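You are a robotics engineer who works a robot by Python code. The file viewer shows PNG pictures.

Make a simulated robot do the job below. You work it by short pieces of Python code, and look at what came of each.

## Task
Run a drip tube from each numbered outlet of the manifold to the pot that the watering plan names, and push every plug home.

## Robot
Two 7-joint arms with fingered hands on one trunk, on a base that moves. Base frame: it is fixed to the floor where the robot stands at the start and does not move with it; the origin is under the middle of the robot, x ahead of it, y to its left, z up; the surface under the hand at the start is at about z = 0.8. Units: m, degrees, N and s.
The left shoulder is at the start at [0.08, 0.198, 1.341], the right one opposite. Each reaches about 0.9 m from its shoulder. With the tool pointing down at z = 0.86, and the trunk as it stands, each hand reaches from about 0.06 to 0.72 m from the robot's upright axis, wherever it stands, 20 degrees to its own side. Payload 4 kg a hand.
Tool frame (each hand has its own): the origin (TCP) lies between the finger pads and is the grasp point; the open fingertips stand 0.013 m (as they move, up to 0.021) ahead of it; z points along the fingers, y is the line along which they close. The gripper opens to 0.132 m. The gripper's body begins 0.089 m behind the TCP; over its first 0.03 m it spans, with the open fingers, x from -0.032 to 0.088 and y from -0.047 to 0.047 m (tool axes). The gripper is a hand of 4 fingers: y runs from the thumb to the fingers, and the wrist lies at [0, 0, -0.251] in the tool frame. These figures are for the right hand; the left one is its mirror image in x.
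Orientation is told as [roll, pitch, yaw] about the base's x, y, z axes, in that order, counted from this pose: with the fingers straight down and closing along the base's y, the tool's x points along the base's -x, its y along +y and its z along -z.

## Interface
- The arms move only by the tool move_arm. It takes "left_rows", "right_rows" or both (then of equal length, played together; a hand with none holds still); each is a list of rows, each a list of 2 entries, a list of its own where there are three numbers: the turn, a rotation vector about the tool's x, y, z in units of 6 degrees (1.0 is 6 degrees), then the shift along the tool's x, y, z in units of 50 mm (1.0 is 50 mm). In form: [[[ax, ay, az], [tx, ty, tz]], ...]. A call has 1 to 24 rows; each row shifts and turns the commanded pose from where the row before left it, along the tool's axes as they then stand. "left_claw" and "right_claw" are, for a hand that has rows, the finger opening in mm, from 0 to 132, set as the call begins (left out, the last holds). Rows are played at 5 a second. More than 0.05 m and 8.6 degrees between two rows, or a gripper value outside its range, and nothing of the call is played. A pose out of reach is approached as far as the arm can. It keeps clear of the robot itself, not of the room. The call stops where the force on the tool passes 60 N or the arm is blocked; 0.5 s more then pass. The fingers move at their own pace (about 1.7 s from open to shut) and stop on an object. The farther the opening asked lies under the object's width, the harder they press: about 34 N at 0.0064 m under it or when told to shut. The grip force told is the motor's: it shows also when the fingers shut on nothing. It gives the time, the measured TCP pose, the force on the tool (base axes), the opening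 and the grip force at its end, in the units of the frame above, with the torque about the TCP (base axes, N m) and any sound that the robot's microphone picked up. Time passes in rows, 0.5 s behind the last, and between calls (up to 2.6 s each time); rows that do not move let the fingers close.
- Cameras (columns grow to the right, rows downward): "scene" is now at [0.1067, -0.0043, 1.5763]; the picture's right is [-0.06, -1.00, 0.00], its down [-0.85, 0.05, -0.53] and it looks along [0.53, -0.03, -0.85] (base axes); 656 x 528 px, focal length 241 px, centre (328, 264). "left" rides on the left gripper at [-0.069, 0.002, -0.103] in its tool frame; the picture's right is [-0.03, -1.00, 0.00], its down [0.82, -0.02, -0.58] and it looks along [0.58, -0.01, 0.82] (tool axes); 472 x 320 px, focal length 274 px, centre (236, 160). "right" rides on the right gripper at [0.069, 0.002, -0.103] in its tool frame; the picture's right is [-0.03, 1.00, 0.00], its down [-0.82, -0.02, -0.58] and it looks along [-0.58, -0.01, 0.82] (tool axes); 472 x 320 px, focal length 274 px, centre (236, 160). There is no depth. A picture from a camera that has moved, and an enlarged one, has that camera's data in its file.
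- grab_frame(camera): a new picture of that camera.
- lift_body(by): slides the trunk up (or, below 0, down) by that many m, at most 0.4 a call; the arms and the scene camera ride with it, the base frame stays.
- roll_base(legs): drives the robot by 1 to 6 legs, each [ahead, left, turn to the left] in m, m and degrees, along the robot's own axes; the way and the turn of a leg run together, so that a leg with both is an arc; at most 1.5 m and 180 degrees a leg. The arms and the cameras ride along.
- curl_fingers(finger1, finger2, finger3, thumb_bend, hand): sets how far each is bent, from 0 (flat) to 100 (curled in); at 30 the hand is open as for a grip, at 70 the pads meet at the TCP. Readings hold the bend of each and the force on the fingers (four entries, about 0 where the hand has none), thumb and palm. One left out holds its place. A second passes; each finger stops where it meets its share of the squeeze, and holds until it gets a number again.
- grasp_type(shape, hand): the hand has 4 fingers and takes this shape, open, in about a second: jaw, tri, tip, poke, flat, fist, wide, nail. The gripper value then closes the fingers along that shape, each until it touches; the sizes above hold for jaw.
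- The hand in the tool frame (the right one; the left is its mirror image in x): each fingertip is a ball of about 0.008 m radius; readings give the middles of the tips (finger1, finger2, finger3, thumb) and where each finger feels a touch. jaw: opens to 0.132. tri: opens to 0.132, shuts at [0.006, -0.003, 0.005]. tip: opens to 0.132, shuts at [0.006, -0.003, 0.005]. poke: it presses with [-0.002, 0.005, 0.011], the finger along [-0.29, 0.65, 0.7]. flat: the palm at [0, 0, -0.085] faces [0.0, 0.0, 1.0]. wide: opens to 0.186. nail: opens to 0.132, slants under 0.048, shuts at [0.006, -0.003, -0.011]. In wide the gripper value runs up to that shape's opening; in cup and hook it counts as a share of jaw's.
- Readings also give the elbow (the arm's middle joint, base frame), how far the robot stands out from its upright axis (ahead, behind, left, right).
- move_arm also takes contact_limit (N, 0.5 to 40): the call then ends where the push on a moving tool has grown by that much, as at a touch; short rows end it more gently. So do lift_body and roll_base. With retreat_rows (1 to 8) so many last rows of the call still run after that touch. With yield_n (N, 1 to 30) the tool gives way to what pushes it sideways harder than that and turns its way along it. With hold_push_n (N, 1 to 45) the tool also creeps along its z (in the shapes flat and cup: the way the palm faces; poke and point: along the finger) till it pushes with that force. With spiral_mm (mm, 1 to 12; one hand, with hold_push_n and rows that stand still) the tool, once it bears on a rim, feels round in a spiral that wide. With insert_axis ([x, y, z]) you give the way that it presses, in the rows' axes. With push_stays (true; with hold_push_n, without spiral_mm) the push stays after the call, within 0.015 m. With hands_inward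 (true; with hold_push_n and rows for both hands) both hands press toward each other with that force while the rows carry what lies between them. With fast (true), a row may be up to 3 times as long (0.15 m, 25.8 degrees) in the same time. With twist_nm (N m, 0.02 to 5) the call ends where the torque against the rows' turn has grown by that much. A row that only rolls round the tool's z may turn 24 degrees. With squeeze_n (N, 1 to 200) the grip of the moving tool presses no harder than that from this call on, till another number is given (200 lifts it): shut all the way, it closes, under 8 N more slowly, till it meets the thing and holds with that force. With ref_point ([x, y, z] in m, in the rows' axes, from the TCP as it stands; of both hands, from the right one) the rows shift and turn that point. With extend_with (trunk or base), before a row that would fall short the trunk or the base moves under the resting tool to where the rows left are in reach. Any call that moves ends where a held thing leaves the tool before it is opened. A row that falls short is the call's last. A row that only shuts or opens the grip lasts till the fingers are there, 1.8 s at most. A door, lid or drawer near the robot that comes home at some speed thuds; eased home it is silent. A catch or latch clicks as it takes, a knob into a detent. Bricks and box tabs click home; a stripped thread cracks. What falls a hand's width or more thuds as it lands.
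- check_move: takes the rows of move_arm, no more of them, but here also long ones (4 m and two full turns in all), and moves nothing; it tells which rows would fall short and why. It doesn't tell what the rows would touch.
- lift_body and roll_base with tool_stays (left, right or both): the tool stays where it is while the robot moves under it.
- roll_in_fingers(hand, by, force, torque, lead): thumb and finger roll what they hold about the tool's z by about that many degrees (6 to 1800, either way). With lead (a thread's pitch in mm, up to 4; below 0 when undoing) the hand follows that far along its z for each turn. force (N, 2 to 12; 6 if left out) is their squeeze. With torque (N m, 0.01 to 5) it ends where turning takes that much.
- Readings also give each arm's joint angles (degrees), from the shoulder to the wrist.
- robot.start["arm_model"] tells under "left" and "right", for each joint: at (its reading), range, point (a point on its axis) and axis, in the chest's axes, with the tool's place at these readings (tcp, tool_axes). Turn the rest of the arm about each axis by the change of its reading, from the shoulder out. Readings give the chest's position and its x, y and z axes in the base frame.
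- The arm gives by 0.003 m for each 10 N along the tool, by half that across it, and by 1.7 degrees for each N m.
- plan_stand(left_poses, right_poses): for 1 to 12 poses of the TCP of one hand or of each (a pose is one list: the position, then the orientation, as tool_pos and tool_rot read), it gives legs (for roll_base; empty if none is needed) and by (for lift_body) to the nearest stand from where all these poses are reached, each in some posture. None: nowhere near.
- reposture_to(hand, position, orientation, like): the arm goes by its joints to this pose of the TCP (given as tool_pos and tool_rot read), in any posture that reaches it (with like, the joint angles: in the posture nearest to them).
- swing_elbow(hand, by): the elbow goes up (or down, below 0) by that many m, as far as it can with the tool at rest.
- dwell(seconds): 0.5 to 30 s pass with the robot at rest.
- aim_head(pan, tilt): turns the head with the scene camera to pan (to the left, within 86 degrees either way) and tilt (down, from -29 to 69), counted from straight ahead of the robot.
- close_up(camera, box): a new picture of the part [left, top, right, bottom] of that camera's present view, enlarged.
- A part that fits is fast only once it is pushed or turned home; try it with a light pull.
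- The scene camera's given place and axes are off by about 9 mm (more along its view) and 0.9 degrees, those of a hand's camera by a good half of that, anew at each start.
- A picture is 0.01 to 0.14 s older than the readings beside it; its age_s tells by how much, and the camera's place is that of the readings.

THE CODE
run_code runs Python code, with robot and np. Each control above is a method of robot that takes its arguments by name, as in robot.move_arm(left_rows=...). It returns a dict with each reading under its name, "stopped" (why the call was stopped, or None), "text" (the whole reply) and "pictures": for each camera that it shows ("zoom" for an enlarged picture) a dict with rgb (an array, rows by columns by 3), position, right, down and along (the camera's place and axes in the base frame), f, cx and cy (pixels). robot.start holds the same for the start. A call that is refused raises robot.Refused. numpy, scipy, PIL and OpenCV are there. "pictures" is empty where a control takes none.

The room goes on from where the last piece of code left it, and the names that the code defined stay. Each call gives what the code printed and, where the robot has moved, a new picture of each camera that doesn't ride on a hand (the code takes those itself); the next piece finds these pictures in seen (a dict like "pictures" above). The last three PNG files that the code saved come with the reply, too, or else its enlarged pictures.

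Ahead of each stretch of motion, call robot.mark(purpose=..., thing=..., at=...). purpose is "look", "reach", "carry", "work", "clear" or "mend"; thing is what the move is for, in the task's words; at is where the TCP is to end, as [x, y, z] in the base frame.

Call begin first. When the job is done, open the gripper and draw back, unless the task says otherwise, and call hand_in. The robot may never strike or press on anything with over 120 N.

Request:
begin()

```text
The code runs in /workdir/runs/start0.
clock: 0.0
left_tool_pos: [0.3468, 0.1755, 0.9515]
left_tool_rot: [-0.1, 0.0, -0.1]
left_contact_force: [-0.1, -0.6, 0.1]
left_wrist_torque: [0.02, 0.02, -0.05]
left_width: 0.1319
left_grasp_force: 0.0
left_shape: jaw
left_bend: [30.0, 30.0, 30.0, 30.0]
left_finger forces: [0.0, 0.0, 0.0, 0.0, 0.0, 0.1]
left_fingertips: [[-0.0176, 0.0736, 0.0055], [0.0183, 0.0741, 0.0044], [0.0177, -0.0743, 0.005], [-0.0179, -0.0738, 0.005]]
left_joint angles: [-4.8, -58.1, 87.0, 83.1, 121.0, 146.6, -144.2]
left_elbow: [0.0481, 0.2004, 1.1239]
right_tool_pos: [0.3669, -0.1276, 0.982]
right_tool_rot: [-0.1, -0.1, 0.1]
right_contact_force: [-0.5, -0.2, 0.0]
right_wrist_torque: [0.0, -0.01, 0.01]
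right_width: 0.1317
right_grasp_force: 0.1
right_shape: jaw
right_bend: [30.0, 30.0, 30.0, 30.0]
right_finger forces: [0.0, 0.1, 0.0, 0.0, 0.1, 0.1]
right_fingertips: [[0.0174, 0.0735, 0.0048], [-0.0176, 0.0736, 0.0051], [-0.0182, -0.074, 0.005], [0.0181, -0.0741, 0.0051]]
right_joint angles: [-13.6, -48.5, 87.4, 79.2, 105.8, 163.9, 29.4]
right_elbow: [0.0861, -0.1949, 1.1209]
trunk travel left (down, up): [-0.75, 0.09]
robot x, y, heading: [0.0025, 0.0018, 0.1]
stands out: [0.441, 0.275, 0.275, 0.292]
chest position: [0.0, 0.0005, 1.3405]
chest axes: [[1.0, 0.0, -0.0008], [0.0, 1.0, -0.0001], [0.0008, 0.0001, 1.0]]
head pan, tilt: [-3.3, 58.1]
at 0 s; pictures: scene
```

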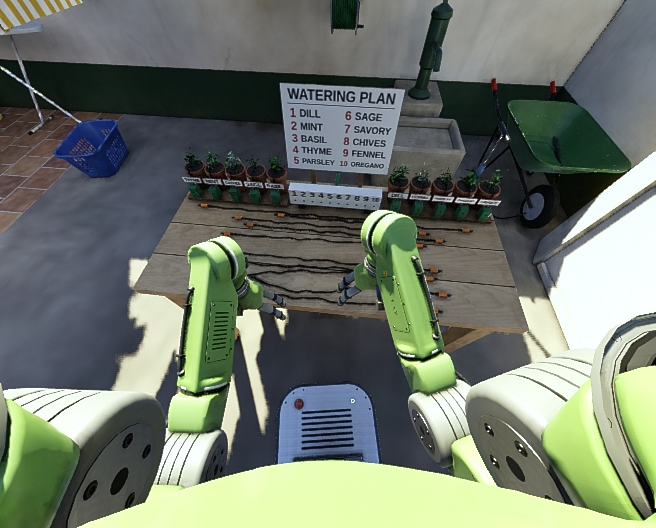

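```python
from PIL import Image
import json
print(robot.start.keys())
print({k:(v if k!='rgb' else v.shape) for k,v in robot.start['pictures']['scene'].items()})
def save(p,name):
    Image.fromarray(p['rgb']).save(name)
r=robot.close_up(camera='scene',box=[170,140,340,270]); save(r['pictures']['zoom'],'a.png'); print(r['text'])
print({k:(v if k!='rgb' else v.shape) for k,v in r['pictures']['zoom'].items()})
r=robot.close_up(camera='scene',box=[350,140,520,270]); save(r['pictures']['zoom'],'b.png')
r=robot.close_up(camera='scene',box=[150,150,520,400]); save(r['pictures']['zoom'],'c.png')
print(robot.start['arm_model'])
```

```text
dict_keys(['stopped', 'text', 'clock', 'left_tool_pos', 'left_tool_rot', 'left_contact_force', 'left_wrist_torque', 'left_width', 'left_grasp_force', 'left_shape', 'left_bend', 'left_finger forces', 'left_fingertips', 'left_joint angles', 'left_elbow', 'right_tool_pos', 'right_tool_rot', 'right_contact_force', 'right_wrist_torque', 'right_width', 'right_grasp_force', 'right_shape', 'right_bend', 'right_finger forces', 'right_fingertips', 'right_joint angles', 'right_elbow', 'trunk travel left (down, up)', 'robot x, y, heading', 'stands out', 'chest position', 'chest axes', 'head pan, tilt', 'pictures', 'arm_model'])
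{'position': array([ 0.1067, -0.0043,  1.5763]), 'right': array([-5.830e-02, -9.983e-01,  1.000e-04]), 'down': array([-0.8479,  0.0495, -0.5278]), 'along': array([ 0.5269, -0.0309, -0.8494]), 'f': 241.4, 'cx': 328.0, 'cy': 264.0, 'age_s': 0.094, 'rgb': (528, 656, 3)}
3.86 times; it has an f, cx and cy of its own
{'position': array([ 0.1067, -0.0043,  1.5763]), 'right': array([-5.830e-02, -9.983e-01,  1.000e-04]), 'down': array([-0.8479,  0.0495, -0.5278]), 'along': array([ 0.5269, -0.0309, -0.8494]), 'f': 931.4, 'cx': 609.7, 'cy': 491.7, 'age_s': 0.094, 'rgb': (528, 656, 3)}
{'left': {'at': [-4.8, -58.06, 87.02, 83.13, 120.97, 146.59, -144.23], 'range': [[-107.0, 107.0], [-66.0, 124.0], [-26.0, 95.0], [2.0, 147.0], [-164.0, 164.0], [-164.0, 164.0], [-172.0, 172.0]], 'point': [[0.0789, 0.1974, 0.1003], [0.0789, 0.1974, 0.0002], [-0.063, 0.2094, -0.0887], [0.0495, 0.1999, -0.2182], [0.1532, 0.1912, -0.2147], [0.3447, 0.1751, -0.1366], [0.3448, 0.1751, -0.2066]], 'axis': [[-0.0008, -0.0001, 1.0], [-0.0837, -0.9965, -0.0001], [-0.0837, -0.9965, -0.0001], [-0.0837, -0.9965, -0.0001], [-0.9231, 0.0776, -0.3767], [-0.7031, 0.5062, 0.4994], [-0.001, 0.0001, 1.0]], 'slides': [False, False, False, False, False, False, False], 'tcp': [0.345, 0.1751, -0.3879], 'tool_axes': [[-1.0, 0.0, -0.001], [0.0, 1.0, -0.0001], [0.001, -0.0001, -1.0]]}, 'right': {'at': [-13.58, -48.48, 87.36, 79.17, 105.82, 163.87, 29.41], 'range': [[-107.0, 107.0], [-66.0, 124.0], [-26.0, 95.0], [2.0, 147.0], [-164.0, 164.0], [-164.0, 164.0], [-172.0, 172.0]], 'point': [[0.0789, -0.1976, 0.1002], [0.0789, -0.1976, 0.0002], [-0.0432, -0.2271, -0.1112], [0.0866, -0.1958, -0.2193], [0.1868, -0.1716, -0.2051], [0.3647, -0.1286, -0.1073], [0.3648, -0.1286, -0.1773]], 'axis': [[0.0008, 0.0001, -1.0], [0.2348, -0.972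, 0.0001], [0.2348, -0.972, 0.0001], [0.2348, -0.972, 0.0001], [0.8575, 0.2072, 0.4709], [0.7548, 0.4252, -0.4994], [0.0009, 0.0001, -1.0]], 'slides': [False, False, False, False, False, False, False], 'tcp': [0.365, -0.1286, -0.3587], 'tool_axes': [[-1.0, 0.0, -0.0009], [0.0, 1.0, 0.0001], [0.0009, 0.0001, -1.0]]}}
at 0 s; pictures: a.png, b.png, c.png
```

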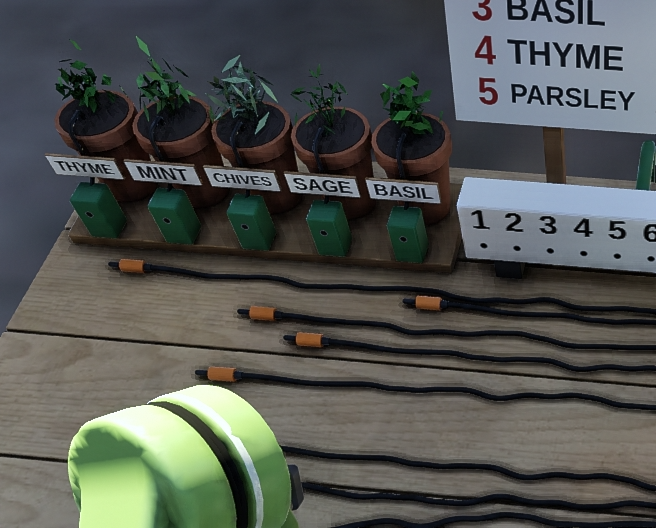

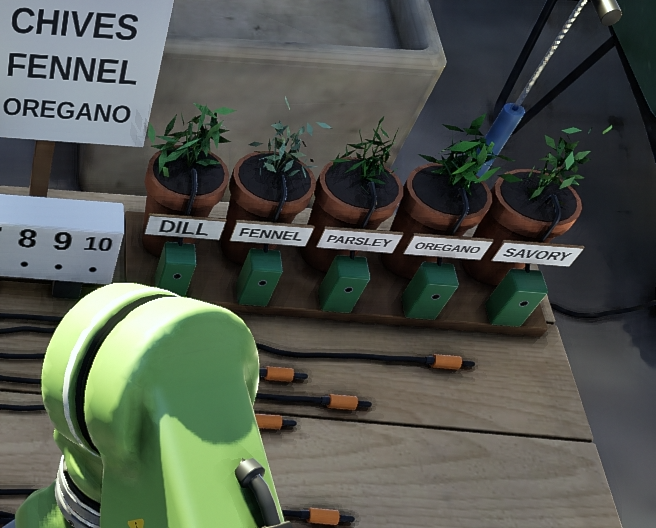

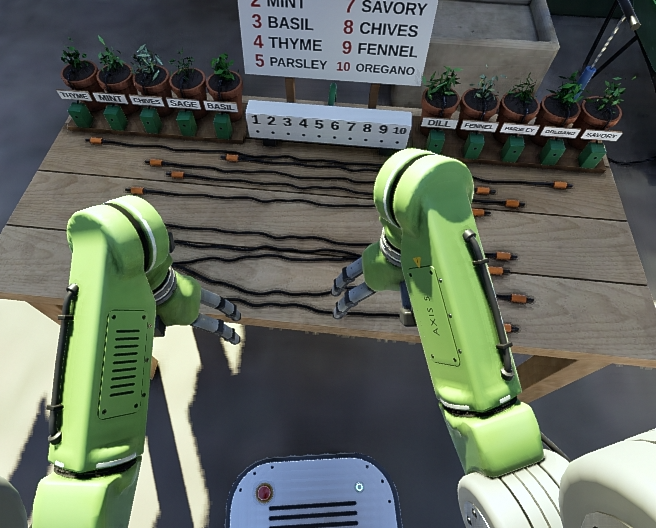

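```python
r=robot.close_up(camera='scene',box=[280,160,390,248]); save(r['pictures']['zoom'],'a.png')
pl=robot.grab_frame(camera='left')['pictures']['left']; pr=robot.grab_frame(camera='right')['pictures']['right']
Image.fromarray(pl['rgb']).resize((944,640),Image.LANCZOS).save('b.png')
Image.fromarray(pr['rgb']).resize((944,640),Image.LANCZOS).save('c.png')
for p in (pl,pr): print({k:(v if k!='rgb' else v.shape) for k,v in p.items()})
```

```text
{'position': array([0.4156, 0.1769, 1.0555]), 'right': array([ 2.410e-02, -9.997e-01, -6.000e-04]), 'down': array([-0.8146, -0.02  ,  0.5796]), 'along': array([-0.5795, -0.0135, -0.8149]), 'f': 273.8, 'cx': 236.0, 'cy': 160.0, 'age_s': 0.11, 'rgb': (320, 472, 3)}
{'position': array([ 0.2966, -0.1274,  1.0832]), 'right': array([ 2.560e-02,  9.997e-01, -9.000e-04]), 'down': array([ 0.8163, -0.0204,  0.5772]), 'along': array([ 0.577 , -0.0155, -0.8166]), 'f': 273.8, 'cx': 236.0, 'cy': 160.0, 'age_s': 0.097, 'rgb': (320, 472, 3)}
at 0 s; pictures: a.png, b.png, c.png
```

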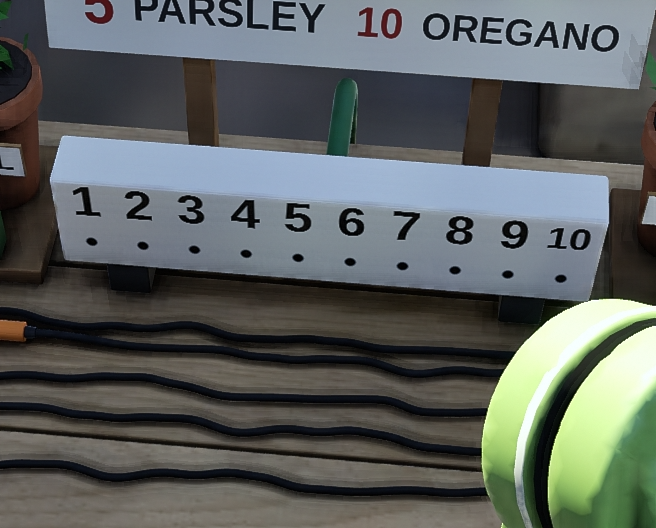

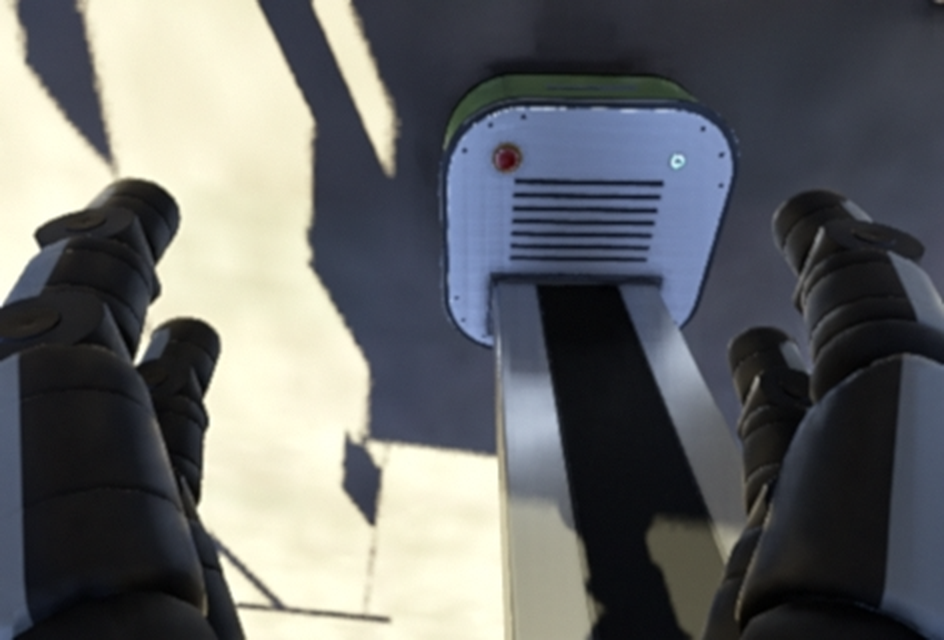

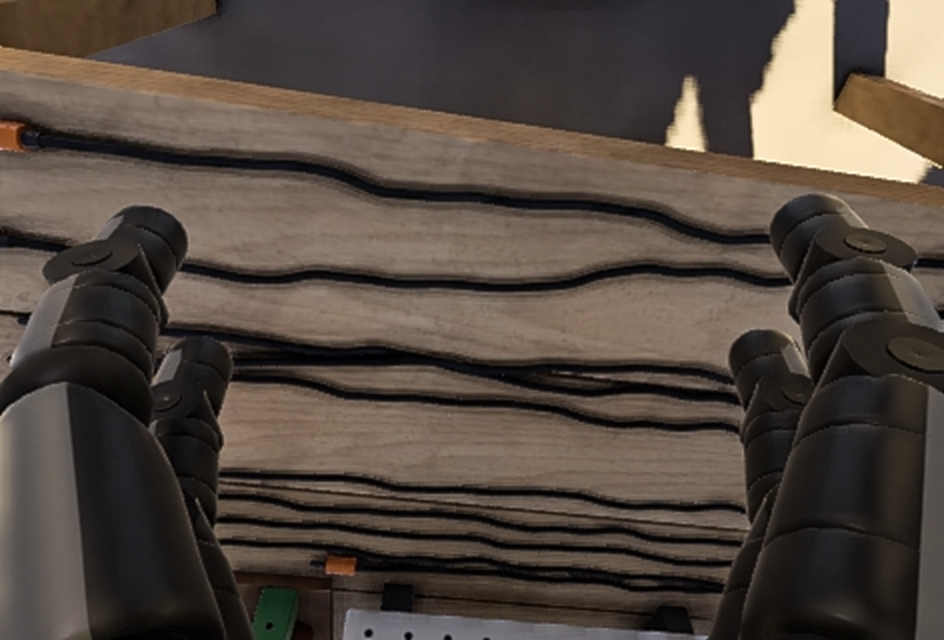

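```python
def ray(p,u,v):
    d=p['along']+p['right']*(u-p['cx'])/p['f']+p['down']*(v-p['cy'])/p['f']
    return np.array(p['position'],float), d/np.linalg.norm(d)
def onz(p,u,v,z):
    o,d=ray(p,u,v); return o+d*(z-o[2])/d[2]
def proj(p,X):
    X=np.asarray(X,float)-p['position']; z=X@p['along']
    return np.array([p['cx']+p['f']*(X@p['right'])/z,p['cy']+p['f']*(X@p['down'])/z])
def tri(obs):
    A=np.zeros((3,3));b=np.zeros(3)
    for p,u,v in obs:
        o,d=ray(p,u,v);M=np.eye(3)-np.outer(d,d);A+=M;b+=M@o
    X=np.linalg.solve(A,b)
    return X,[np.round(proj(p,X)-np.array([u,v]),1) for p,u,v in obs]
np.set_printoptions(precision=4,suppress=True,linewidth=150)
S0=robot.start['pictures']['scene']; PR0=pr
for n,(u,v) in dict(fl=(133,290),fr=(528,331),bl=(190,190),br=(492,210)).items(): print(n,onz(S0,u,v,0.8))
za=r['pictures']['zoom']
holes=[(92,241),(143,245),(194,249.5),(246,253.5),(298,257.5),(350,262),(402,266),(455,270),(508,274),(561,278.5)]
print(tri([(za,*holes[9]),(pr,368.5/2,632/2)]))
print(tri([(za,*holes[8]),(pr,408.5/2,635/2)]))
r=robot.close_up(camera='right',box=[100,240,236,320]); save(r['pictures']['zoom'],'a.png'); zb=r['pictures']['zoom']
r=robot.close_up(camera='scene',box=[400,225,510,335]); save(r['pictures']['zoom'],'b.png'); zc=r['pictures']['zoom']
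r=robot.close_up(camera='scene',box=[225,225,365,335]); save(r['pictures']['zoom'],'c.png'); zd=r['pictures']['zoom']
```

```text
fl [0.5201 0.6645 0.8   ]
fr [ 0.2963 -0.6625  0.8   ]
bl [1.0326 0.5879 0.8   ]
br [ 0.8254 -0.7688  0.8   ]
(array([ 0.8569, -0.246 ,  0.8202]), [array([-2.6,  0.4]), array([-1. ,  0.2])])
(array([ 0.8622, -0.2074,  0.8212]), [array([-3.3,  0.8]), array([-1.2,  0.3])])
at 0 s; pictures: a.png, b.png, c.png
```

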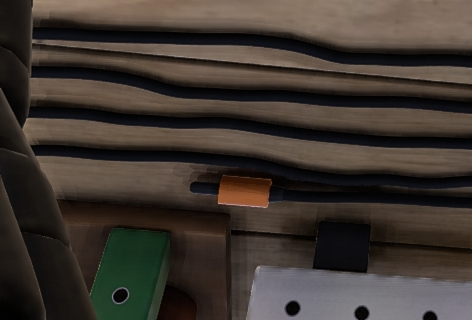

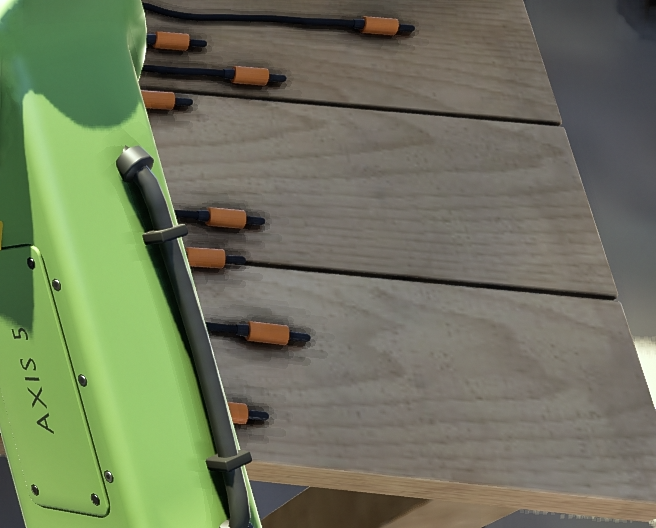

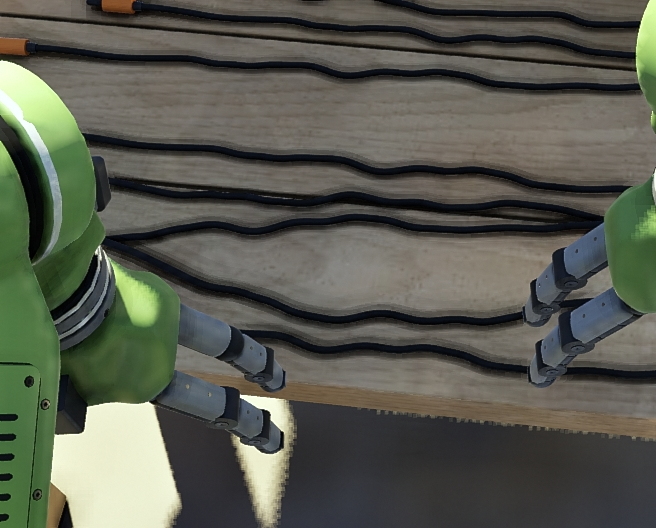

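```python
th=np.radians(-9.6); U=np.array([np.cos(th),np.sin(th),0]); V=np.array([-np.sin(th),np.cos(th),0]); Z=np.array([0,0,1.])
def T(X): return np.array([X@U,X@V,X[2]])
zl=robot.close_up(camera='scene',box=[170,140,340,270])['pictures']['zoom']
zr=robot.close_up(camera='scene',box=[350,140,520,270])['pictures']['zoom']
for n,uv in dict(A=(110,265),B=(403,302),C=(238,312),D=(284,339),E=(195,373)).items(): print(n,T(onz(zl,*uv,0.807)))
for uv in [(415,29),(207,44),(287,78),(193,102),(265,221),(247,260),(311,339),(269,415)]: print(uv,T(onz(zc,*uv,0.807)))
print('near manifold',T(onz(zb,190,187,0.807)))
print('sleeve',T(onz(zc,210,217,0.807)),T(onz(zc,246,219,0.807)),T(onz(zc,228,208,0.807)),T(onz(zc,228,228,0.807)))
for z in (0.82,0.84,0.86):
    print(z,[T(onz(za,*holes[i],z)) for i in (0,9)], T(onz(zl,86,214,z)),T(onz(zl,404,239,z)),T(onz(zr,174,275,z)),T(onz(zr,515,302,z)))
print('legs',T(onz(S0,239,338,0.0)),T(onz(PR0,835/2,100/2,0.0)),T(onz(PR0,215/2,10/2,0)),T(onz(S0,445,350,0)))
print(tri([(S0,237,338),(PR0,836/2,104/2)]))
r=robot.close_up(camera='scene',box=[400,300,540,410]); save(r['pictures']['zoom'],'a.png')
r=robot.close_up(camera='scene',box=[130,270,330,420]); save(r['pictures']['zoom'],'b.png')
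r=robot.close_up(camera='scene',box=[270,75,410,185]); save(r['pictures']['zoom'],'c.png')
```

```text
A [0.8226 0.6679 0.807 ]
B [0.8032 0.3214 0.807 ]
C [0.7687 0.4992 0.807 ]
D [0.7361 0.4373 0.807 ]
E [0.68   0.5169 0.807 ]
(415, 29) [ 0.8042 -0.5086  0.807 ]
(207, 44) [ 0.7682 -0.3302  0.807 ]
(287, 78) [ 0.7387 -0.3922  0.807 ]
(193, 102) [ 0.7052 -0.312   0.807 ]
(265, 221) [ 0.5965 -0.355   0.807 ]
(247, 260) [ 0.5604 -0.3368  0.807 ]
(311, 339) [ 0.4994 -0.3744  0.807 ]
(269, 415) [ 0.4372 -0.3361  0.807 ]
near manifold [ 0.7935 -0.1557  0.807 ]
sleeve [ 0.5955 -0.3134  0.807 ] [ 0.5967 -0.3407  0.807 ] [ 0.6053 -0.3282  0.807 ] [ 0.5871 -0.326   0.807 ]
0.82 [array([0.8873, 0.2438, 0.82  ]), array([ 0.8866, -0.1016,  0.82  ])] [0.8874 0.7172 0.82  ] [0.8873 0.337  0.82  ] [ 0.8881 -0.1919  0.82  ] [ 0.8877 -0.5614  0.82  ]
0.84 [array([0.8666, 0.2377, 0.84  ]), array([ 0.866 , -0.0986,  0.84  ])] [0.8667 0.6986 0.84  ] [0.8667 0.3285 0.84  ] [ 0.8674 -0.1865  0.84  ] [ 0.867  -0.5462  0.84  ]
0.86 [array([0.846 , 0.2316, 0.86  ]), array([ 0.8453, -0.0956,  0.86  ])] [0.846 0.68  0.86 ] [0.846  0.3199 0.86  ] [ 0.8467 -0.181   0.86  ] [ 0.8464 -0.531   0.86  ]
legs [0.4577 0.6301 0.    ] [0.4717 0.6369 0.    ] [ 0.4846 -0.502   0.    ] [ 0.5264 -0.6814  0.    ]
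(array([ 0.5767,  0.5713, -0.0323]), [array([-0.1, -1.6]), array([ 0.2, -2.7])])
at 0 s; pictures: a.png, b.png, c.png
```

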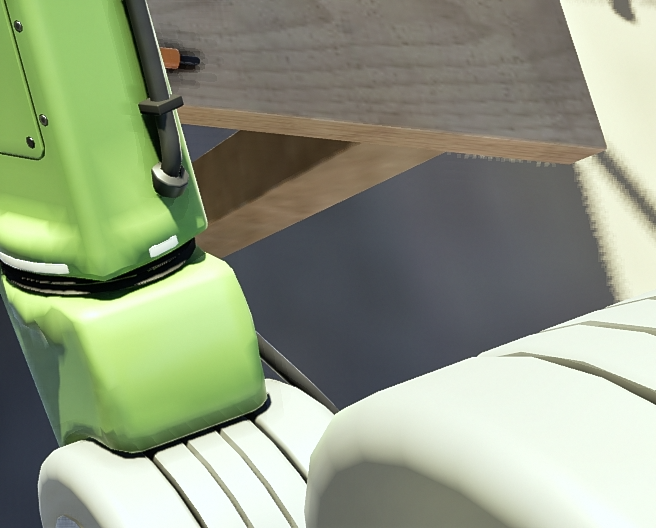

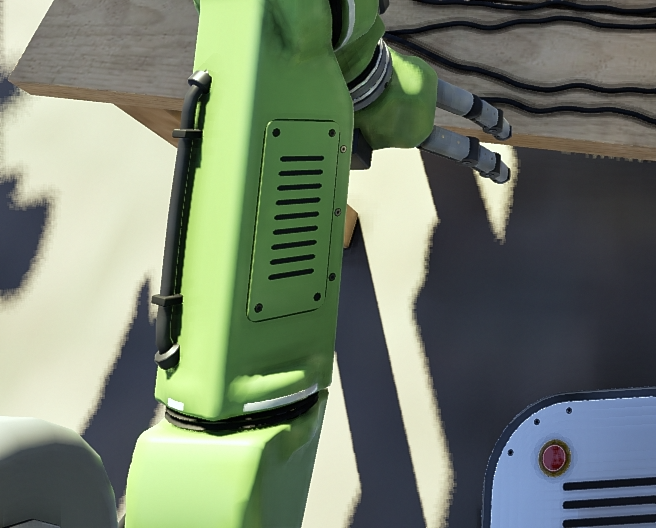

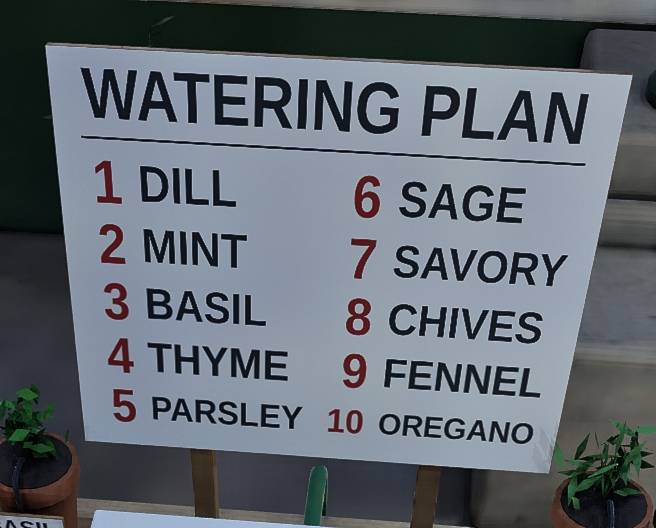

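```python
from scipy.spatial.transform import Rotation as Rot
from scipy.optimize import least_squares
AM=robot.start['arm_model']
def fk(h,q,full=False):
    m=AM[h];R=np.eye(3);t=np.zeros(3);pts=[]
    for i in range(7):
        a=np.array(m['axis'][i]);a=a/np.linalg.norm(a);p=np.array(m['point'][i])
        pts.append(R@p+t)
        Ri=Rot.from_rotvec(a*np.radians(q[i]-m['at'][i])).as_matrix()
        t=R@(p-Ri@p)+t;R=R@Ri
    P=R@np.array(m['tcp'])+t;A=R@np.array(m['tool_axes']).T
    return (P,A,pts) if full else (P,A)
def ik(h,P,A,q0):
    rg=np.array(AM[h]['range']);mid=rg.mean(1);hw=(rg[:,1]-rg[:,0])/2
    def f(q):
        p,a=fk(h,q)
        return np.r_[(p-P)*1000,Rot.from_matrix(a@A.T).as_rotvec()*300,0.5*((q-mid)/hw)**3]
    s=least_squares(f,np.clip(q0,rg[:,0]+1,rg[:,1]-1),bounds=(rg[:,0],rg[:,1]),max_nfev=60)
    return s.x,np.linalg.norm(s.fun[:6])
def ori(h,d,tilt,roll=0):
    d=np.array(d,float);d/=np.linalg.norm(d);t=np.radians(tilt)
    z=np.sin(t)*d-np.cos(t)*Z;c=-np.cos(t)*d-np.sin(t)*Z
    x=c if h=='right' else -c
    A=np.c_[x,np.cross(z,x),z]
    return Rot.from_rotvec(d*np.radians(roll)).as_matrix()@A
import time;t0=time.time()
q0=np.array([-13.6,-48.5,87.4,79.2,105.8,163.9,29.4])
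for u0,lift in [(0.24,0),(0.24,-0.08),(0.21,-0.12),(0.26,-0.05)]:
    print('stand',u0,lift)
    c=np.array([u0,0,1.3405+lift])
    for n,P,d in [('savory',(0.85,-0.62,0.845),(1,0,0)),('dill',(0.85,-0.26,0.845),(1,0,0)),('o2',(0.85,0.133,0.845),(1,0,0)),('B',(0.81,-0.57,0.81),(0,-1,0)),('A',(0.79,-0.2,0.81),(0,-1,0)),('F',(0.6,-0.39,0.81),(0,-1,0)),('J',(0.437,-0.38,0.81),(0,-1,0)),('Jup',(0.437,-0.38,0.88),(0,-1,0))]:
        qq=q0.copy(); qq[5]=120; qq[6]=29 if d[0] else 110
        q,e=ik('right',np.array(P)-c,ori('right',d,30),qq)
        print('  ',n,np.round(q),round(e,1))
print(time.time()-t0)
```

```text
stand 0.24 0
   savory [ 41.  48. -12.  58. 164.  87.  24.] 66.3
   dill [  9.   7.  11.  86. 159.  88.  55.] 0.0
   o2 [-39.  29.  10.  53. 137.  82. 109.] 0.0
   B [ 27.  43.   1.  35. 128.  79. 139.] 0.0
   A [-15.  23.   7.  61. 109. 121. 151.] 0.0
   F [ 13. -21.  23.  97. 115. 111. 128.] 0.0
   J [ 26. -42.   8. 125. 124.  94. 128.] 0.0
   Jup [ 26. -48.  19. 132. 119. 108. 117.] 0.0
stand 0.24 -0.08
   savory [ 43.  51. -12.  64. 164.  99.  18.] 38.0
   dill [  9.   2.  28.  86. 152. 104.  50.] 0.0
   o2 [-39.  23.  27.  53. 132.  96. 100.] 0.0
   B [ 27.  35.  11.  50. 123.  99. 123.] 0.0
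   A [-15.  12.  35.  54.  99. 135. 137.] 0.0
   F [ 13. -26.  37. 101. 105. 127. 113.] 0.0
   J [ 26. -49.  21. 132. 118. 110. 115.] 0.0
   Jup [ 26. -54.  34. 136. 107. 127. 100.] 0.0
stand 0.21 -0.12
   savory [ 42.  57. -12.  59. 164.  99.  20.] 33.5
   dill [  8.   6.  34.  78. 150. 108.  48.] 0.0
   o2 [-37.  33.  18.  57. 131. 101.  94.] 0.0
   B [ 25.  43.   8.  46. 121. 102. 122.] 0.0
   A [-14.  17.  40.  45.  98. 137. 134.] 0.0
   F [ 12. -28.  53.  89. 101. 133. 109.] 0.0
   J [ 21. -47.  31. 130. 107. 126. 106.] 0.0
   Jup [ 21. -53.  48. 130.  93. 145.  87.] 0.0
stand 0.26 -0.05
   savory [ 44.  48. -12.  66. 164.  98.  17.] 43.7
   dill [  9.   5.  12.  97. 153. 101.  50.] 0.0
   o2 [-41.  21.  22.  58. 132.  94. 102.] 0.0
   B [ 28.  32.   9.  53. 124.  96. 125.] 0.0
   A [-15.  10.  29.  60. 101. 133. 140.] 0.0
   F [ 14. -27.  29. 105. 109. 121. 118.] 0.0
   J [ 30. -50.  15. 132. 124.  99. 120.] 0.0
   Jup [ 30. -55.  27. 138. 117. 114. 107.] 0.0
4.096361398696899
at 0 s; pictures: none, as the robot has not moved
```

```python
for u0,lift in [(0.24,-0.05),(0.24,-0.1),(0.26,-0.08)]:
    print('stand',u0,lift)
    c=np.array([u0,0,1.3405+lift])
    for n,v in [('savory',-0.62),('oregano',-0.53),('parsley',-0.44),('fennel',-0.35)]:
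      for roll in (0,-15,-25):
        qq=q0.copy(); qq[5]=100; qq[4]=140
        A=ori('right',(1,0,0),30,roll)
        q,e=ik('right',np.array((0.85,v,0.845))-c,A,qq)
        print('  ',n,roll,np.round(A[:,2],2),np.round(q),round(e,1))
```

```text
stand 0.24 -0.05
   savory 0 [ 0.5   0.   -0.87] [ 43.  50. -12.  62. 164.  95.  20.] 48.5
   savory -15 [ 0.5  -0.22 -0.84] [ 41.  44. -12.  67. 164.  81.  22.] 14.6
   savory -25 [ 0.5  -0.37 -0.78] [ 39.  30.   8.  60. 163.  70.  24.] 0.0
   oregano 0 [ 0.5   0.   -0.87] [ 38.  40. -12.  78. 164.  99.  24.] 21.7
   oregano -15 [ 0.5  -0.22 -0.84] [ 34.  21.  14.  69. 161.  85.  27.] 0.0
   oregano -25 [ 0.5  -0.37 -0.78] [ 31.  11.  28.  62. 155.  74.  32.] 0.0
   parsley 0 [ 0.5   0.   -0.87] [ 31.  30. -12.  91. 164. 100.  30.] 1.2
   parsley -15 [ 0.5  -0.22 -0.84] [ 25.   7.  26.  73. 155.  87.  36.] 0.0
   parsley -25 [ 0.5  -0.37 -0.78] [ 20.   1.  34.  69. 147.  79.  41.] 0.0
   fennel 0 [ 0.5   0.   -0.87] [ 21.  11.  13.  86. 160.  99.  40.] 0.0
   fennel -15 [ 0.5  -0.22 -0.84] [ 13.  -4.  39.  71. 148.  87.  47.] 0.0
   fennel -25 [ 0.5  -0.37 -0.78] [  8.  -8.  44.  67. 139.  82.  53.] 0.0
stand 0.24 -0.1
   savory 0 [ 0.5   0.   -0.87] [ 44.  53. -12.  65. 164. 102.  17.] 31.2
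   savory -15 [ 0.5  -0.22 -0.84] [ 42.  42.  -4.  68. 164.  89.  18.] 0.0
   savory -25 [ 0.5  -0.37 -0.78] [ 39.  27.  16.  62. 159.  80.  21.] 0.0
   oregano 0 [ 0.5   0.   -0.87] [ 39.  42. -12.  82. 164. 106.  20.] 4.2
   oregano -15 [ 0.5  -0.22 -0.84] [ 34.  18.  23.  69. 158.  93.  24.] 0.0
   oregano -25 [ 0.5  -0.37 -0.78] [ 31.  10.  34.  65. 152.  84.  28.] 0.0
   parsley 0 [ 0.5   0.   -0.87] [ 31.  18.  18.  79. 161. 108.  28.] 0.0
   parsley -15 [ 0.5  -0.22 -0.84] [ 25.   5.  36.  72. 151.  96.  32.] 0.0
   parsley -25 [ 0.5  -0.37 -0.78] [ 20.  -1.  43.  69. 144.  87.  37.] 0.0
   fennel 0 [ 0.5   0.   -0.87] [ 21.   4.  34.  78. 157. 106.  38.] 0.0
   fennel -15 [ 0.5  -0.22 -0.84] [ 13.  -4.  44.  74. 145.  97.  42.] 0.0
   fennel -25 [ 0.5  -0.37 -0.78] [  8.  -8.  48.  71. 136.  91.  47.] 0.0
stand 0.26 -0.08
   savory 0 [ 0.5   0.   -0.87] [ 45.  49. -12.  68. 164. 102.  15.] 33.0
   savory -15 [ 0.5  -0.22 -0.84] [ 43.  42. -12.  76. 164.  89.  17.] 3.6
   savory -25 [ 0.5  -0.37 -0.78] [ 41.  24.  15.  66. 161.  78.  20.] 0.0
   oregano 0 [ 0.5   0.   -0.87] [ 40.  38. -12.  85. 164. 106.  19.] 7.7
   oregano -15 [ 0.5  -0.22 -0.84] [ 36.  15.  22.  73. 159.  92.  23.] 0.0
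   oregano -25 [ 0.5  -0.37 -0.78] [ 32.   8.  29.  71. 153.  83.  28.] 0.0
   parsley 0 [ 0.5   0.   -0.87] [ 32.  18.   9.  87. 161. 107.  27.] 0.0
   parsley -15 [ 0.5  -0.22 -0.84] [ 26.  -1.  38.  73. 153.  92.  33.] 0.0
   parsley -25 [ 0.5  -0.37 -0.78] [ 21.  -5.  42.  72. 146.  85.  37.] 0.0
   fennel 0 [ 0.5   0.   -0.87] [ 22.   0.  33.  82. 158. 104.  38.] 0.0
   fennel -15 [ 0.5  -0.22 -0.84] [ 14.  -6.  38.  81. 145.  96.  42.] 0.0
   fennel -25 [ 0.5  -0.37 -0.78] [  9. -11.  45.  76. 137.  89.  47.] 0.0
at 0 s; pictures: none, as the robot has not moved
```

```python
Z0={'l':zl,'r':zr,'m':za,'S':S0,'PR':PR0}
goal=0.25*U+0.07*V
robot.mark(purpose='reach',thing='drip tubes on the table',at=[0.59,-0.16,0.98])
dx=goal[:2]-np.array([0.0025,0.0018]); a=np.radians(4.75)
leg=[float(np.cos(a)*dx[0]-np.sin(a)*dx[1]),float(np.sin(a)*dx[0]+np.cos(a)*dx[1]),-9.7]
r=robot.roll_base(legs=[leg]); print(r['text']); LAST=r
```

```text
clock: 2.6
left_tool_pos: [0.63, 0.1419, 0.9517]
left_tool_rot: [0.1, 0.1, -9.6]
left_contact_force: [0.7, 0.2, 0.7]
left_wrist_torque: [-0.01, 0.01, 0.03]
left_width: 0.1319
left_grasp_force: 0.0
left_shape: jaw
left_bend: [30.0, 30.0, 30.0, 30.0]
left_finger forces: [0.0, 0.1, 0.0, 0.1, 0.0, 0.0]
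left_fingertips: [[-0.0176, 0.0736, 0.0055], [0.0183, 0.0741, 0.0044], [0.0177, -0.0743, 0.005], [-0.0179, -0.0738, 0.005]]
left_joint angles: [-4.8, -58.0, 87.1, 83.0, 121.0, 146.6, -144.3]
left_elbow: [0.3401, 0.2145, 1.1218]
right_tool_pos: [0.5984, -0.1606, 0.9803]
right_tool_rot: [0.0, 0.1, -9.7]
right_contact_force: [1.2, 0.0, 0.6]
right_wrist_torque: [-0.05, -0.01, 0.01]
right_width: 0.1317
right_grasp_force: 0.1
right_shape: jaw
right_bend: [30.0, 30.0, 30.0, 30.0]
right_finger forces: [0.0, 0.1, 0.0, 0.1, 0.1, 0.1]
right_fingertips: [[0.0174, 0.0735, 0.0048], [-0.0176, 0.0736, 0.0051], [-0.0182, -0.074, 0.005], [0.0181, -0.0741, 0.0051]]
right_joint angles: [-13.6, -48.4, 87.3, 79.1, 105.8, 163.9, 29.4]
right_elbow: [0.3116, -0.1802, 1.1193]
trunk travel left (down, up): [-0.75, 0.09]
robot x, y, heading: [0.2588, 0.0249, -9.7]
stands out: [0.442, 0.275, 0.275, 0.292]
chest position: [0.2595, 0.0264, 1.3401]
chest axes: [[0.9858, -0.1682, -0.0014], [0.1682, 0.9858, -0.0003], [0.0014, 0.0001, 1.0]]
head pan, tilt: [-3.3, 58.1]
at 3 s; pictures: scene
```

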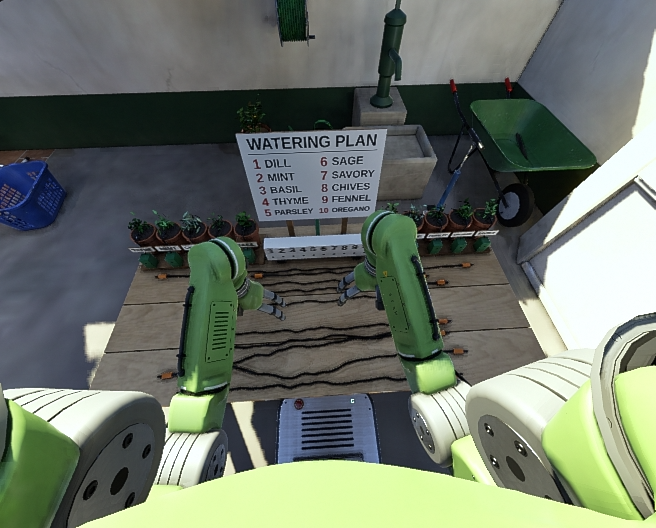

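```python
S1=seen['scene']
def zoom(cam,box,name=None):
    p=robot.close_up(camera=cam,box=[int(b) for b in box])['pictures']['zoom']
    if name: save(p,name)
    return p
def grab(cam): return robot.grab_frame(camera=cam)['pictures'][cam]
def big(p,name,k=2): 
    im=Image.fromarray(p['rgb']); im.resize((im.width*k,im.height*k),Image.LANCZOS).save(name)
PL1=grab('left');PR1=grab('right')
big(PL1,'a.png');big(PR1,'b.png')
z1m=zoom('scene',[235,215,375,327],'c.png')
```

```text
at 3 s; pictures: a.png, b.png, c.png
```

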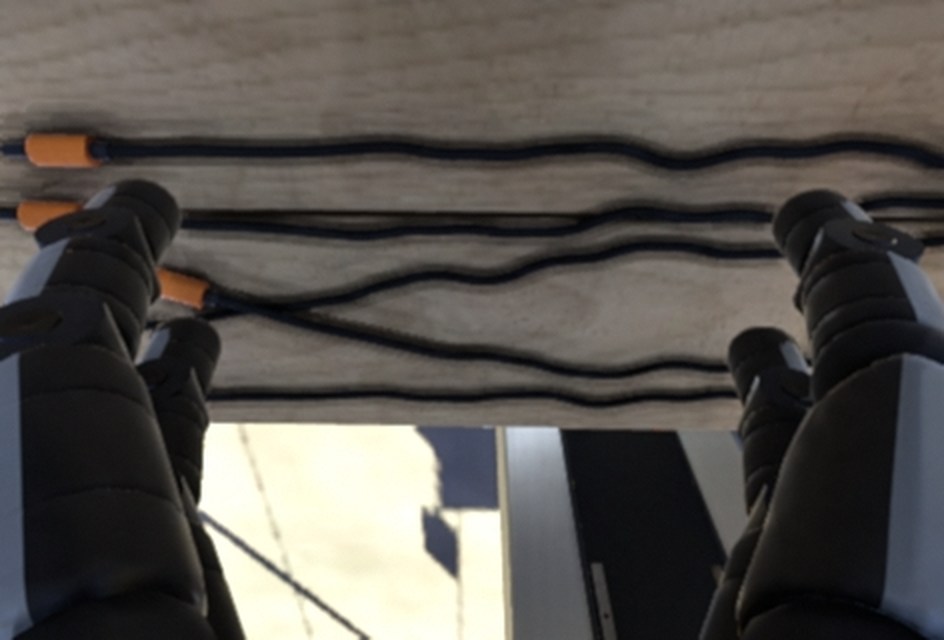

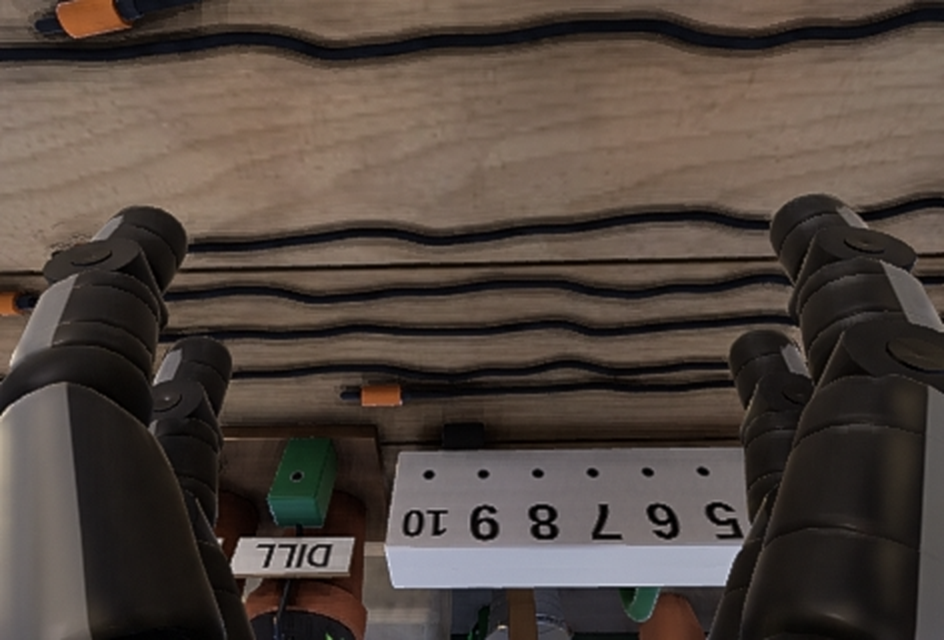

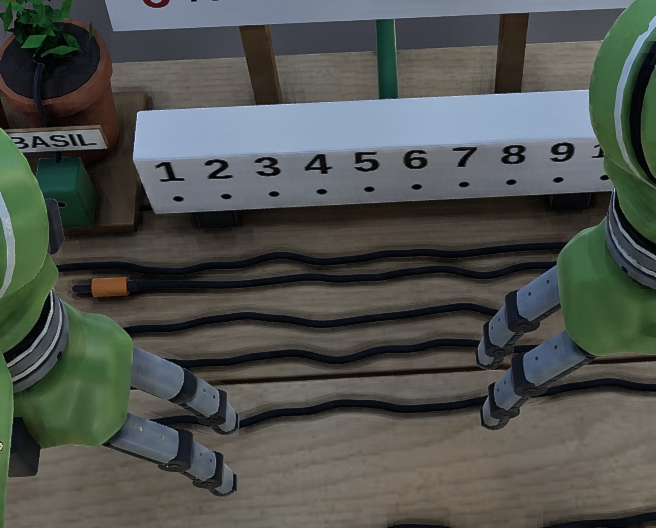

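```python
import cv2
from scipy import ndimage as ndi
def blob(p,u,v,rad=8):
    g=p['rgb'].astype(float).mean(2);u0,v0=int(round(u)),int(round(v))
    x0,y0=max(u0-rad,0),max(v0-rad,0)
    w=g[y0:v0+rad+1,x0:u0+rad+1]
    c=g[max(v0-2,0):v0+3,max(u0-2,0):u0+3]; lo=c.min(); j=np.unravel_index(c.argmin(),c.shape); j=(j[0]+max(v0-2,0)-y0,j[1]+max(u0-2,0)-x0)
    hi=np.percentile(w,70)
    m=w<(lo+hi)/2; lab,_=ndi.label(m); m=lab==lab[j]
    m2=ndi.binary_dilation(m,iterations=1); wt=np.clip((hi-w)/(hi-lo),0,1)*m2
    cy,cx=ndi.center_of_mass(wt)
    return x0+cx+0.5,y0+cy+0.5,int(m.sum())
OBS=[]
def meta(p): return {k:np.array(v,float) for k,v in p.items() if k!='rgb'}
def addobs(cam,p,name,u,v,rad=8,refine=True,sig=0.25):
    n=0
    if refine: u,v,n=blob(p,u,v,rad)
    f0=241.4 if cam=='scene' else 273.8
    OBS.append(dict(cam=cam,p=meta(p),name=name,uv=np.array([u,v]),sig=sig*p['f']/f0))
    return round(u,1),round(v,1),n
for i,h in enumerate(holes): print(addobs('scene',za,'o%d'%(i+1),*h,10),end='')
print()
for i,h in enumerate([(178,198),(226,196),(273,194),(321,191),(369,189),(416,187),(464,184),(511,182),(558,180)]): print(addobs('scene',z1m,'o%d'%(i+1),*h,9),end='')
print()
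print(addobs('right',zb,'o10',292,308,14),addobs('right',zb,'o9',361,313,14),addobs('right',zb,'DILL',120.5,296,refine=False))
z1r=zoom('right',[120,180,290,295],'a.png'); z1r2=zoom('right',[240,180,410,295])
z1L=zoom('scene',[120,205,230,293],'b.png'); z1R=zoom('scene',[405,205,515,293],'c.png')
for i,h in enumerate([(429,474),(483,474),(538,473),(593,472),(648,472),(703,471)]): print(addobs('right',PR1,'o%d'%(10-i),h[0]/2,h[1]/2,5),end='')
```

```text
(np.float64(91.8), np.float64(241.7), 63)(np.float64(143.0), np.float64(245.8), 64)(np.float64(194.5), np.float64(249.7), 65)(np.float64(246.2), np.float64(253.8), 64)(np.float64(298.1), np.float64(257.9), 64)(np.float64(350.2), np.float64(262.0), 66)(np.float64(402.5), np.float64(266.2), 68)(np.float64(455.1), np.float64(270.3), 66)(np.float64(507.8), np.float64(274.5), 63)(np.float64(560.8), np.float64(278.7), 67)
(np.float64(178.4), np.float64(199.0), 42)(np.float64(226.4), np.float64(196.6), 41)(np.float64(274.1), np.float64(194.1), 43)(np.float64(321.8), np.float64(191.7), 41)(np.float64(369.4), np.float64(189.3), 40)(np.float64(416.8), np.float64(187.0), 43)(np.float64(464.1), np.float64(184.6), 41)(np.float64(511.2), np.float64(182.3), 40)(np.float64(558.3), np.float64(179.9), 42)
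(np.float64(292.7), np.float64(308.4), 164) (np.float64(361.9), np.float64(313.3), 159) (120.5, 296, 0)
(np.float64(214.5), np.float64(237.4), 19)(np.float64(241.7), np.float64(237.1), 17)(np.float64(269.0), np.float64(236.7), 19)(np.float64(296.4), np.float64(236.4), 19)(np.float64(323.9), np.float64(236.1), 18)(np.float64(351.5), np.float64(235.8), 18)
at 3 s; pictures: a.png, b.png, c.png
```

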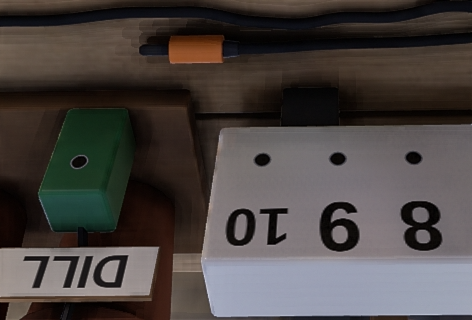

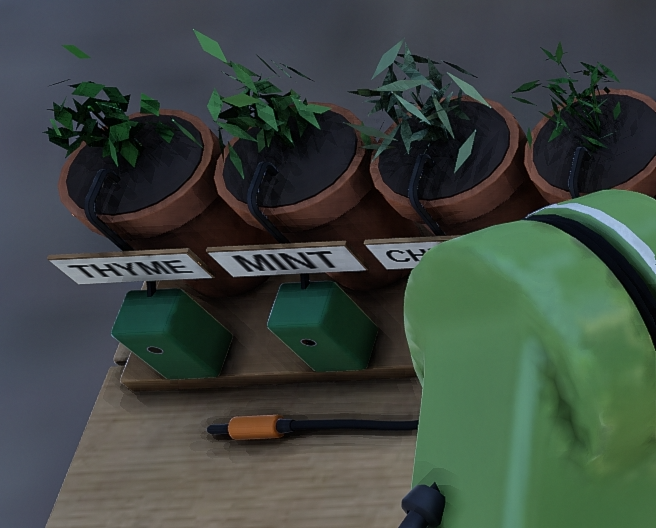

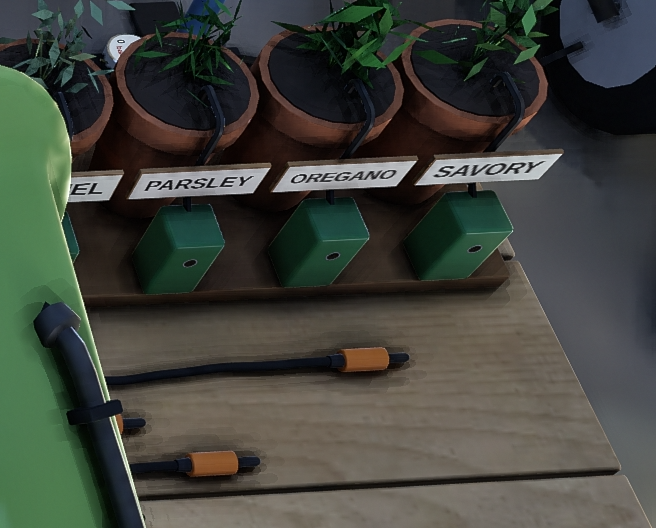

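```python
def ring(p,u,v,rad=10):
    # centre of a dark hole with a grey ring on a green face: weight = lack of green
    a=p['rgb'].astype(float);u0,v0=int(round(u)),int(round(v));x0,y0=max(u0-rad,0),max(v0-rad,0)
    w=a[y0:v0+rad+1,x0:u0+rad+1];g=w[...,1]-w[...,0]
    hi=np.median(g);lo=np.percentile(g,2);wt=np.clip((hi-g)/(hi-lo),0,1)
    lab,n=ndi.label(wt>0.5);k=lab[v0-y0,u0-x0]
    if k==0:
        yy,xx=np.nonzero(lab);i=np.argmin((yy-(v0-y0))**2+(xx-(u0-x0))**2);k=lab[yy[i],xx[i]]
    m=ndi.binary_dilation(ndi.binary_fill_holes(lab==k));cy,cx=ndi.center_of_mass(wt*m)
    return x0+cx+0.5,y0+cy+0.5
def addring(cam,p,name,u,v,rad=10,sig=0.3):
    a,b=ring(p,u,v,rad); addobs(cam,p,name,a,b,refine=False,sig=sig); return name,round(float(a),1),round(float(b),1)
for n,uv in dict(THYME=(86,214),MINT=(165,220),CHIVES=(244,226),SAGE=(324,233),BASIL=(404,239)).items(): print(addring('scene',zl,n,*uv,8))
for n,uv in dict(DILL=(174,275),FENNEL=(260,281),PARSLEY=(347,288),OREGANO=(435,296),SAVORY=(524,303)).items(): print(addring('scene',zr,n,*uv,8))
for n,uv in dict(THYME=(154,349),MINT=(308,342)).items(): print(addring('scene',z1L,n,*uv,12))
for n,uv in dict(PARSLEY=(190,263),OREGANO=(332,256),SAVORY=(475,249)).items(): print(addring('scene',z1R,n,*uv,12))
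print(addring('right',z1r,'DILL',79,162,14))
def orange(p,u,v):
    a=p['rgb'].astype(float);m=(a[...,0]-a[...,2]>45)&(a[...,0]>1.45*a[...,1])
    lab,n=ndi.label(m);yy,xx=np.nonzero(lab);i=np.argmin((yy-v)**2+(xx-u)**2);m=ndi.binary_fill_holes(lab==lab[yy[i],xx[i]])
    cy,cx=ndi.center_of_mass(m);return cx+0.5,cy+0.5
def addor(cam,p,name,u,v,sig=0.5):
    a,b=orange(p,u,v); addobs(cam,p,name,a,b,refine=False,sig=sig); return name,round(float(a),1),round(float(b),1)
print(addor('scene',zl,'AL',131,266),addor('scene',z1L,'AL',254,427),addor('scene',zl,'BL',428,303),addor('scene',z1m,'BL',108,287),
 addor('right',zb,'AR',244,192),addor('right',z1r,'AR',196,49),addor('scene',zc,'BR',381,26),addor('scene',z1R,'BR',365,360),addor('scene',zc,'DR',251,76),addor('scene',z1R,'DR',214,463))
CAL={c:np.zeros(6) for c in ('scene','left','right')}
def corr(p,cam,c=None):
    c=CAL[cam] if c is None else c
    M=np.c_[p['right'],p['down'],p['along']]; u_,_,vt=np.linalg.svd(M);M=u_@vt
    q=dict(p);q['position']=p['position']+M@c[:3];M=M@Rot.from_rotvec(c[3:]).as_matrix()
    q['right'],q['down'],q['along']=M.T
    return q
PTS={}
EXTRA=[]
def solve(verbose=True):
    names=sorted({o['name'] for o in OBS if not(o['name'][0]=='o' and o['name'][1:].isdigit())})
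    for n in names:
        if n not in PTS:
            o=[o for o in OBS if o['name']==n][0];PTS[n]=onz(o['p'],*o['uv'],0.81 if len(n)==2 else 0.85)
    cams=['scene','left','right']
    man=PTS.get('man',np.r_[0.86*U+0.07*V+0.85*Z,th,0.038])
    x0=np.r_[np.concatenate([CAL[c] for c in cams]),man,np.concatenate([PTS[n] for n in names])]
    def unpack(x):
        cal={c:x[6*i:6*i+6] for i,c in enumerate(cams)};m=x[18:23]
        P={n:x[23+3*i:26+3*i] for i,n in enumerate(names)}
        vv=np.array([-np.sin(m[3]),np.cos(m[3]),0])
        for i in range(1,11):P['o%d'%i]=m[:3]+vv*(5.5-i)*m[4]
        return cal,m,P
    def f(x):
        cal,m,P=unpack(x);res=[];cache={}
        for o in OBS:
            k=(o['cam'],tuple(o['p']['position']),tuple(o['p']['along']),float(o['p']['cx']),float(o['p']['cy']))
            if k not in cache: cache[k]=corr(o['p'],o['cam'],cal[o['cam']])
            res.append((proj(cache[k],P[o['name']])-o['uv'])/o['sig'])
        for c in cams:
            s=1 if c=='scene' else 0.6
            res.append(cal[c]/np.r_[0.005*s,0.005*s,0.008*s,[np.radians(0.6*s)]*3])
        uu=np.array([np.cos(m[3]),np.sin(m[3]),0])
        for n in names:
            if n in POTS: res.append([(P[n]-m[:3])@uu/0.003,(P[n][2]-m[2])/0.003])
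        for e in EXTRA: res.append(e(cal,m,P))
        return np.concatenate(res)
    s=least_squares(f,x0,x_scale=0.001,loss='soft_l1',f_scale=2)
    cal,m,P=unpack(s.x);CAL.update(cal);PTS.update(P);PTS['man']=m
    if verbose:
        sd=np.sqrt(np.diag(np.linalg.inv(s.jac.T@s.jac)))
        print('rms',np.sqrt(np.mean(s.fun**2)),'max',abs(s.fun).max())
        for i,c in enumerate(cams):print(c,np.round(cal[c][:3]*1000,1),np.round(np.degrees(cal[c][3:]),2),'sd',np.round(sd[6*i:6*i+3]*1000,1))
        print('man',T(m[:3]),np.degrees(m[3]),m[4],'sd',sd[18:23])
        for n in names:print(n,T(P[n]))
    return s
POTS=['THYME','MINT','CHIVES','SAGE','BASIL','DILL','FENNEL','PARSLEY','OREGANO','SAVORY']
s=solve()
```

```text
('THYME', 89.3, 214.5)
('MINT', 166.6, 220.6)
('CHIVES', 244.8, 226.8)
('SAGE', 323.7, 233.0)
('BASIL', 403.4, 239.4)
('DILL', 177.1, 276.4)
('FENNEL', 262.6, 283.1)
('PARSLEY', 348.8, 289.8)
('OREGANO', 435.9, 296.7)
('SAVORY', 523.8, 303.7)
('THYME', 155.2, 350.3)
('MINT', 308.3, 342.5)
('PARSLEY', 190.1, 263.5)
('OREGANO', 332.9, 256.4)
('SAVORY', 474.9, 249.2)
('DILL', 79.3, 162.0)
('AL', 131.8, 266.0) ('AL', 253.6, 427.6) ('BL', 428.2, 303.3) ('BL', 109.5, 287.1) ('AR', 244.5, 192.3) ('AR', 195.6, 49.8) ('BR', 380.9, 26.4) ('BR', 365.7, 359.7) ('DR', 251.2, 76.3) ('DR', 214.2, 463.9)
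rms 0.2599256768798153 max 2.172834508434348
scene [ 0.8 -2.8 10.9] [-0.54 -0.07 -0.06] sd [3.3 3.3 4.9]
left [-0.  0. -0.] [-0. -0. -0.] sd [3.  3.  4.8]
right [ 0.8 -0.4 -2.6] [-0.78 -0.07 -0.31] sd [2.6 2.6 4.4]
man [0.8397 0.0685 0.852 ] -9.506233870391009 0.03602256214191407 sd [0.0035 0.0032 0.0044 0.0042 0.0002]
AL [0.8079 0.6292 0.8097]
AR [ 0.808  -0.1275  0.8096]
BASIL [0.8393 0.3184 0.8521]
BL [0.7906 0.2883 0.8086]
BR [ 0.7911 -0.4693  0.8095]
CHIVES [0.8391 0.4944 0.8521]
DILL [ 0.8402 -0.1816  0.8519]
DR [ 0.7261 -0.3547  0.8095]
FENNEL [ 0.8403 -0.2697  0.8521]
MINT [0.8388 0.5824 0.8522]
OREGANO [ 0.8404 -0.4458  0.8521]
PARSLEY [ 0.8403 -0.3577  0.8521]
SAGE [0.8392 0.4064 0.8521]
SAVORY [ 0.8406 -0.5338  0.8522]
THYME [0.8387 0.6702 0.8522]
at 3 s; pictures: none, as the robot has not moved
```

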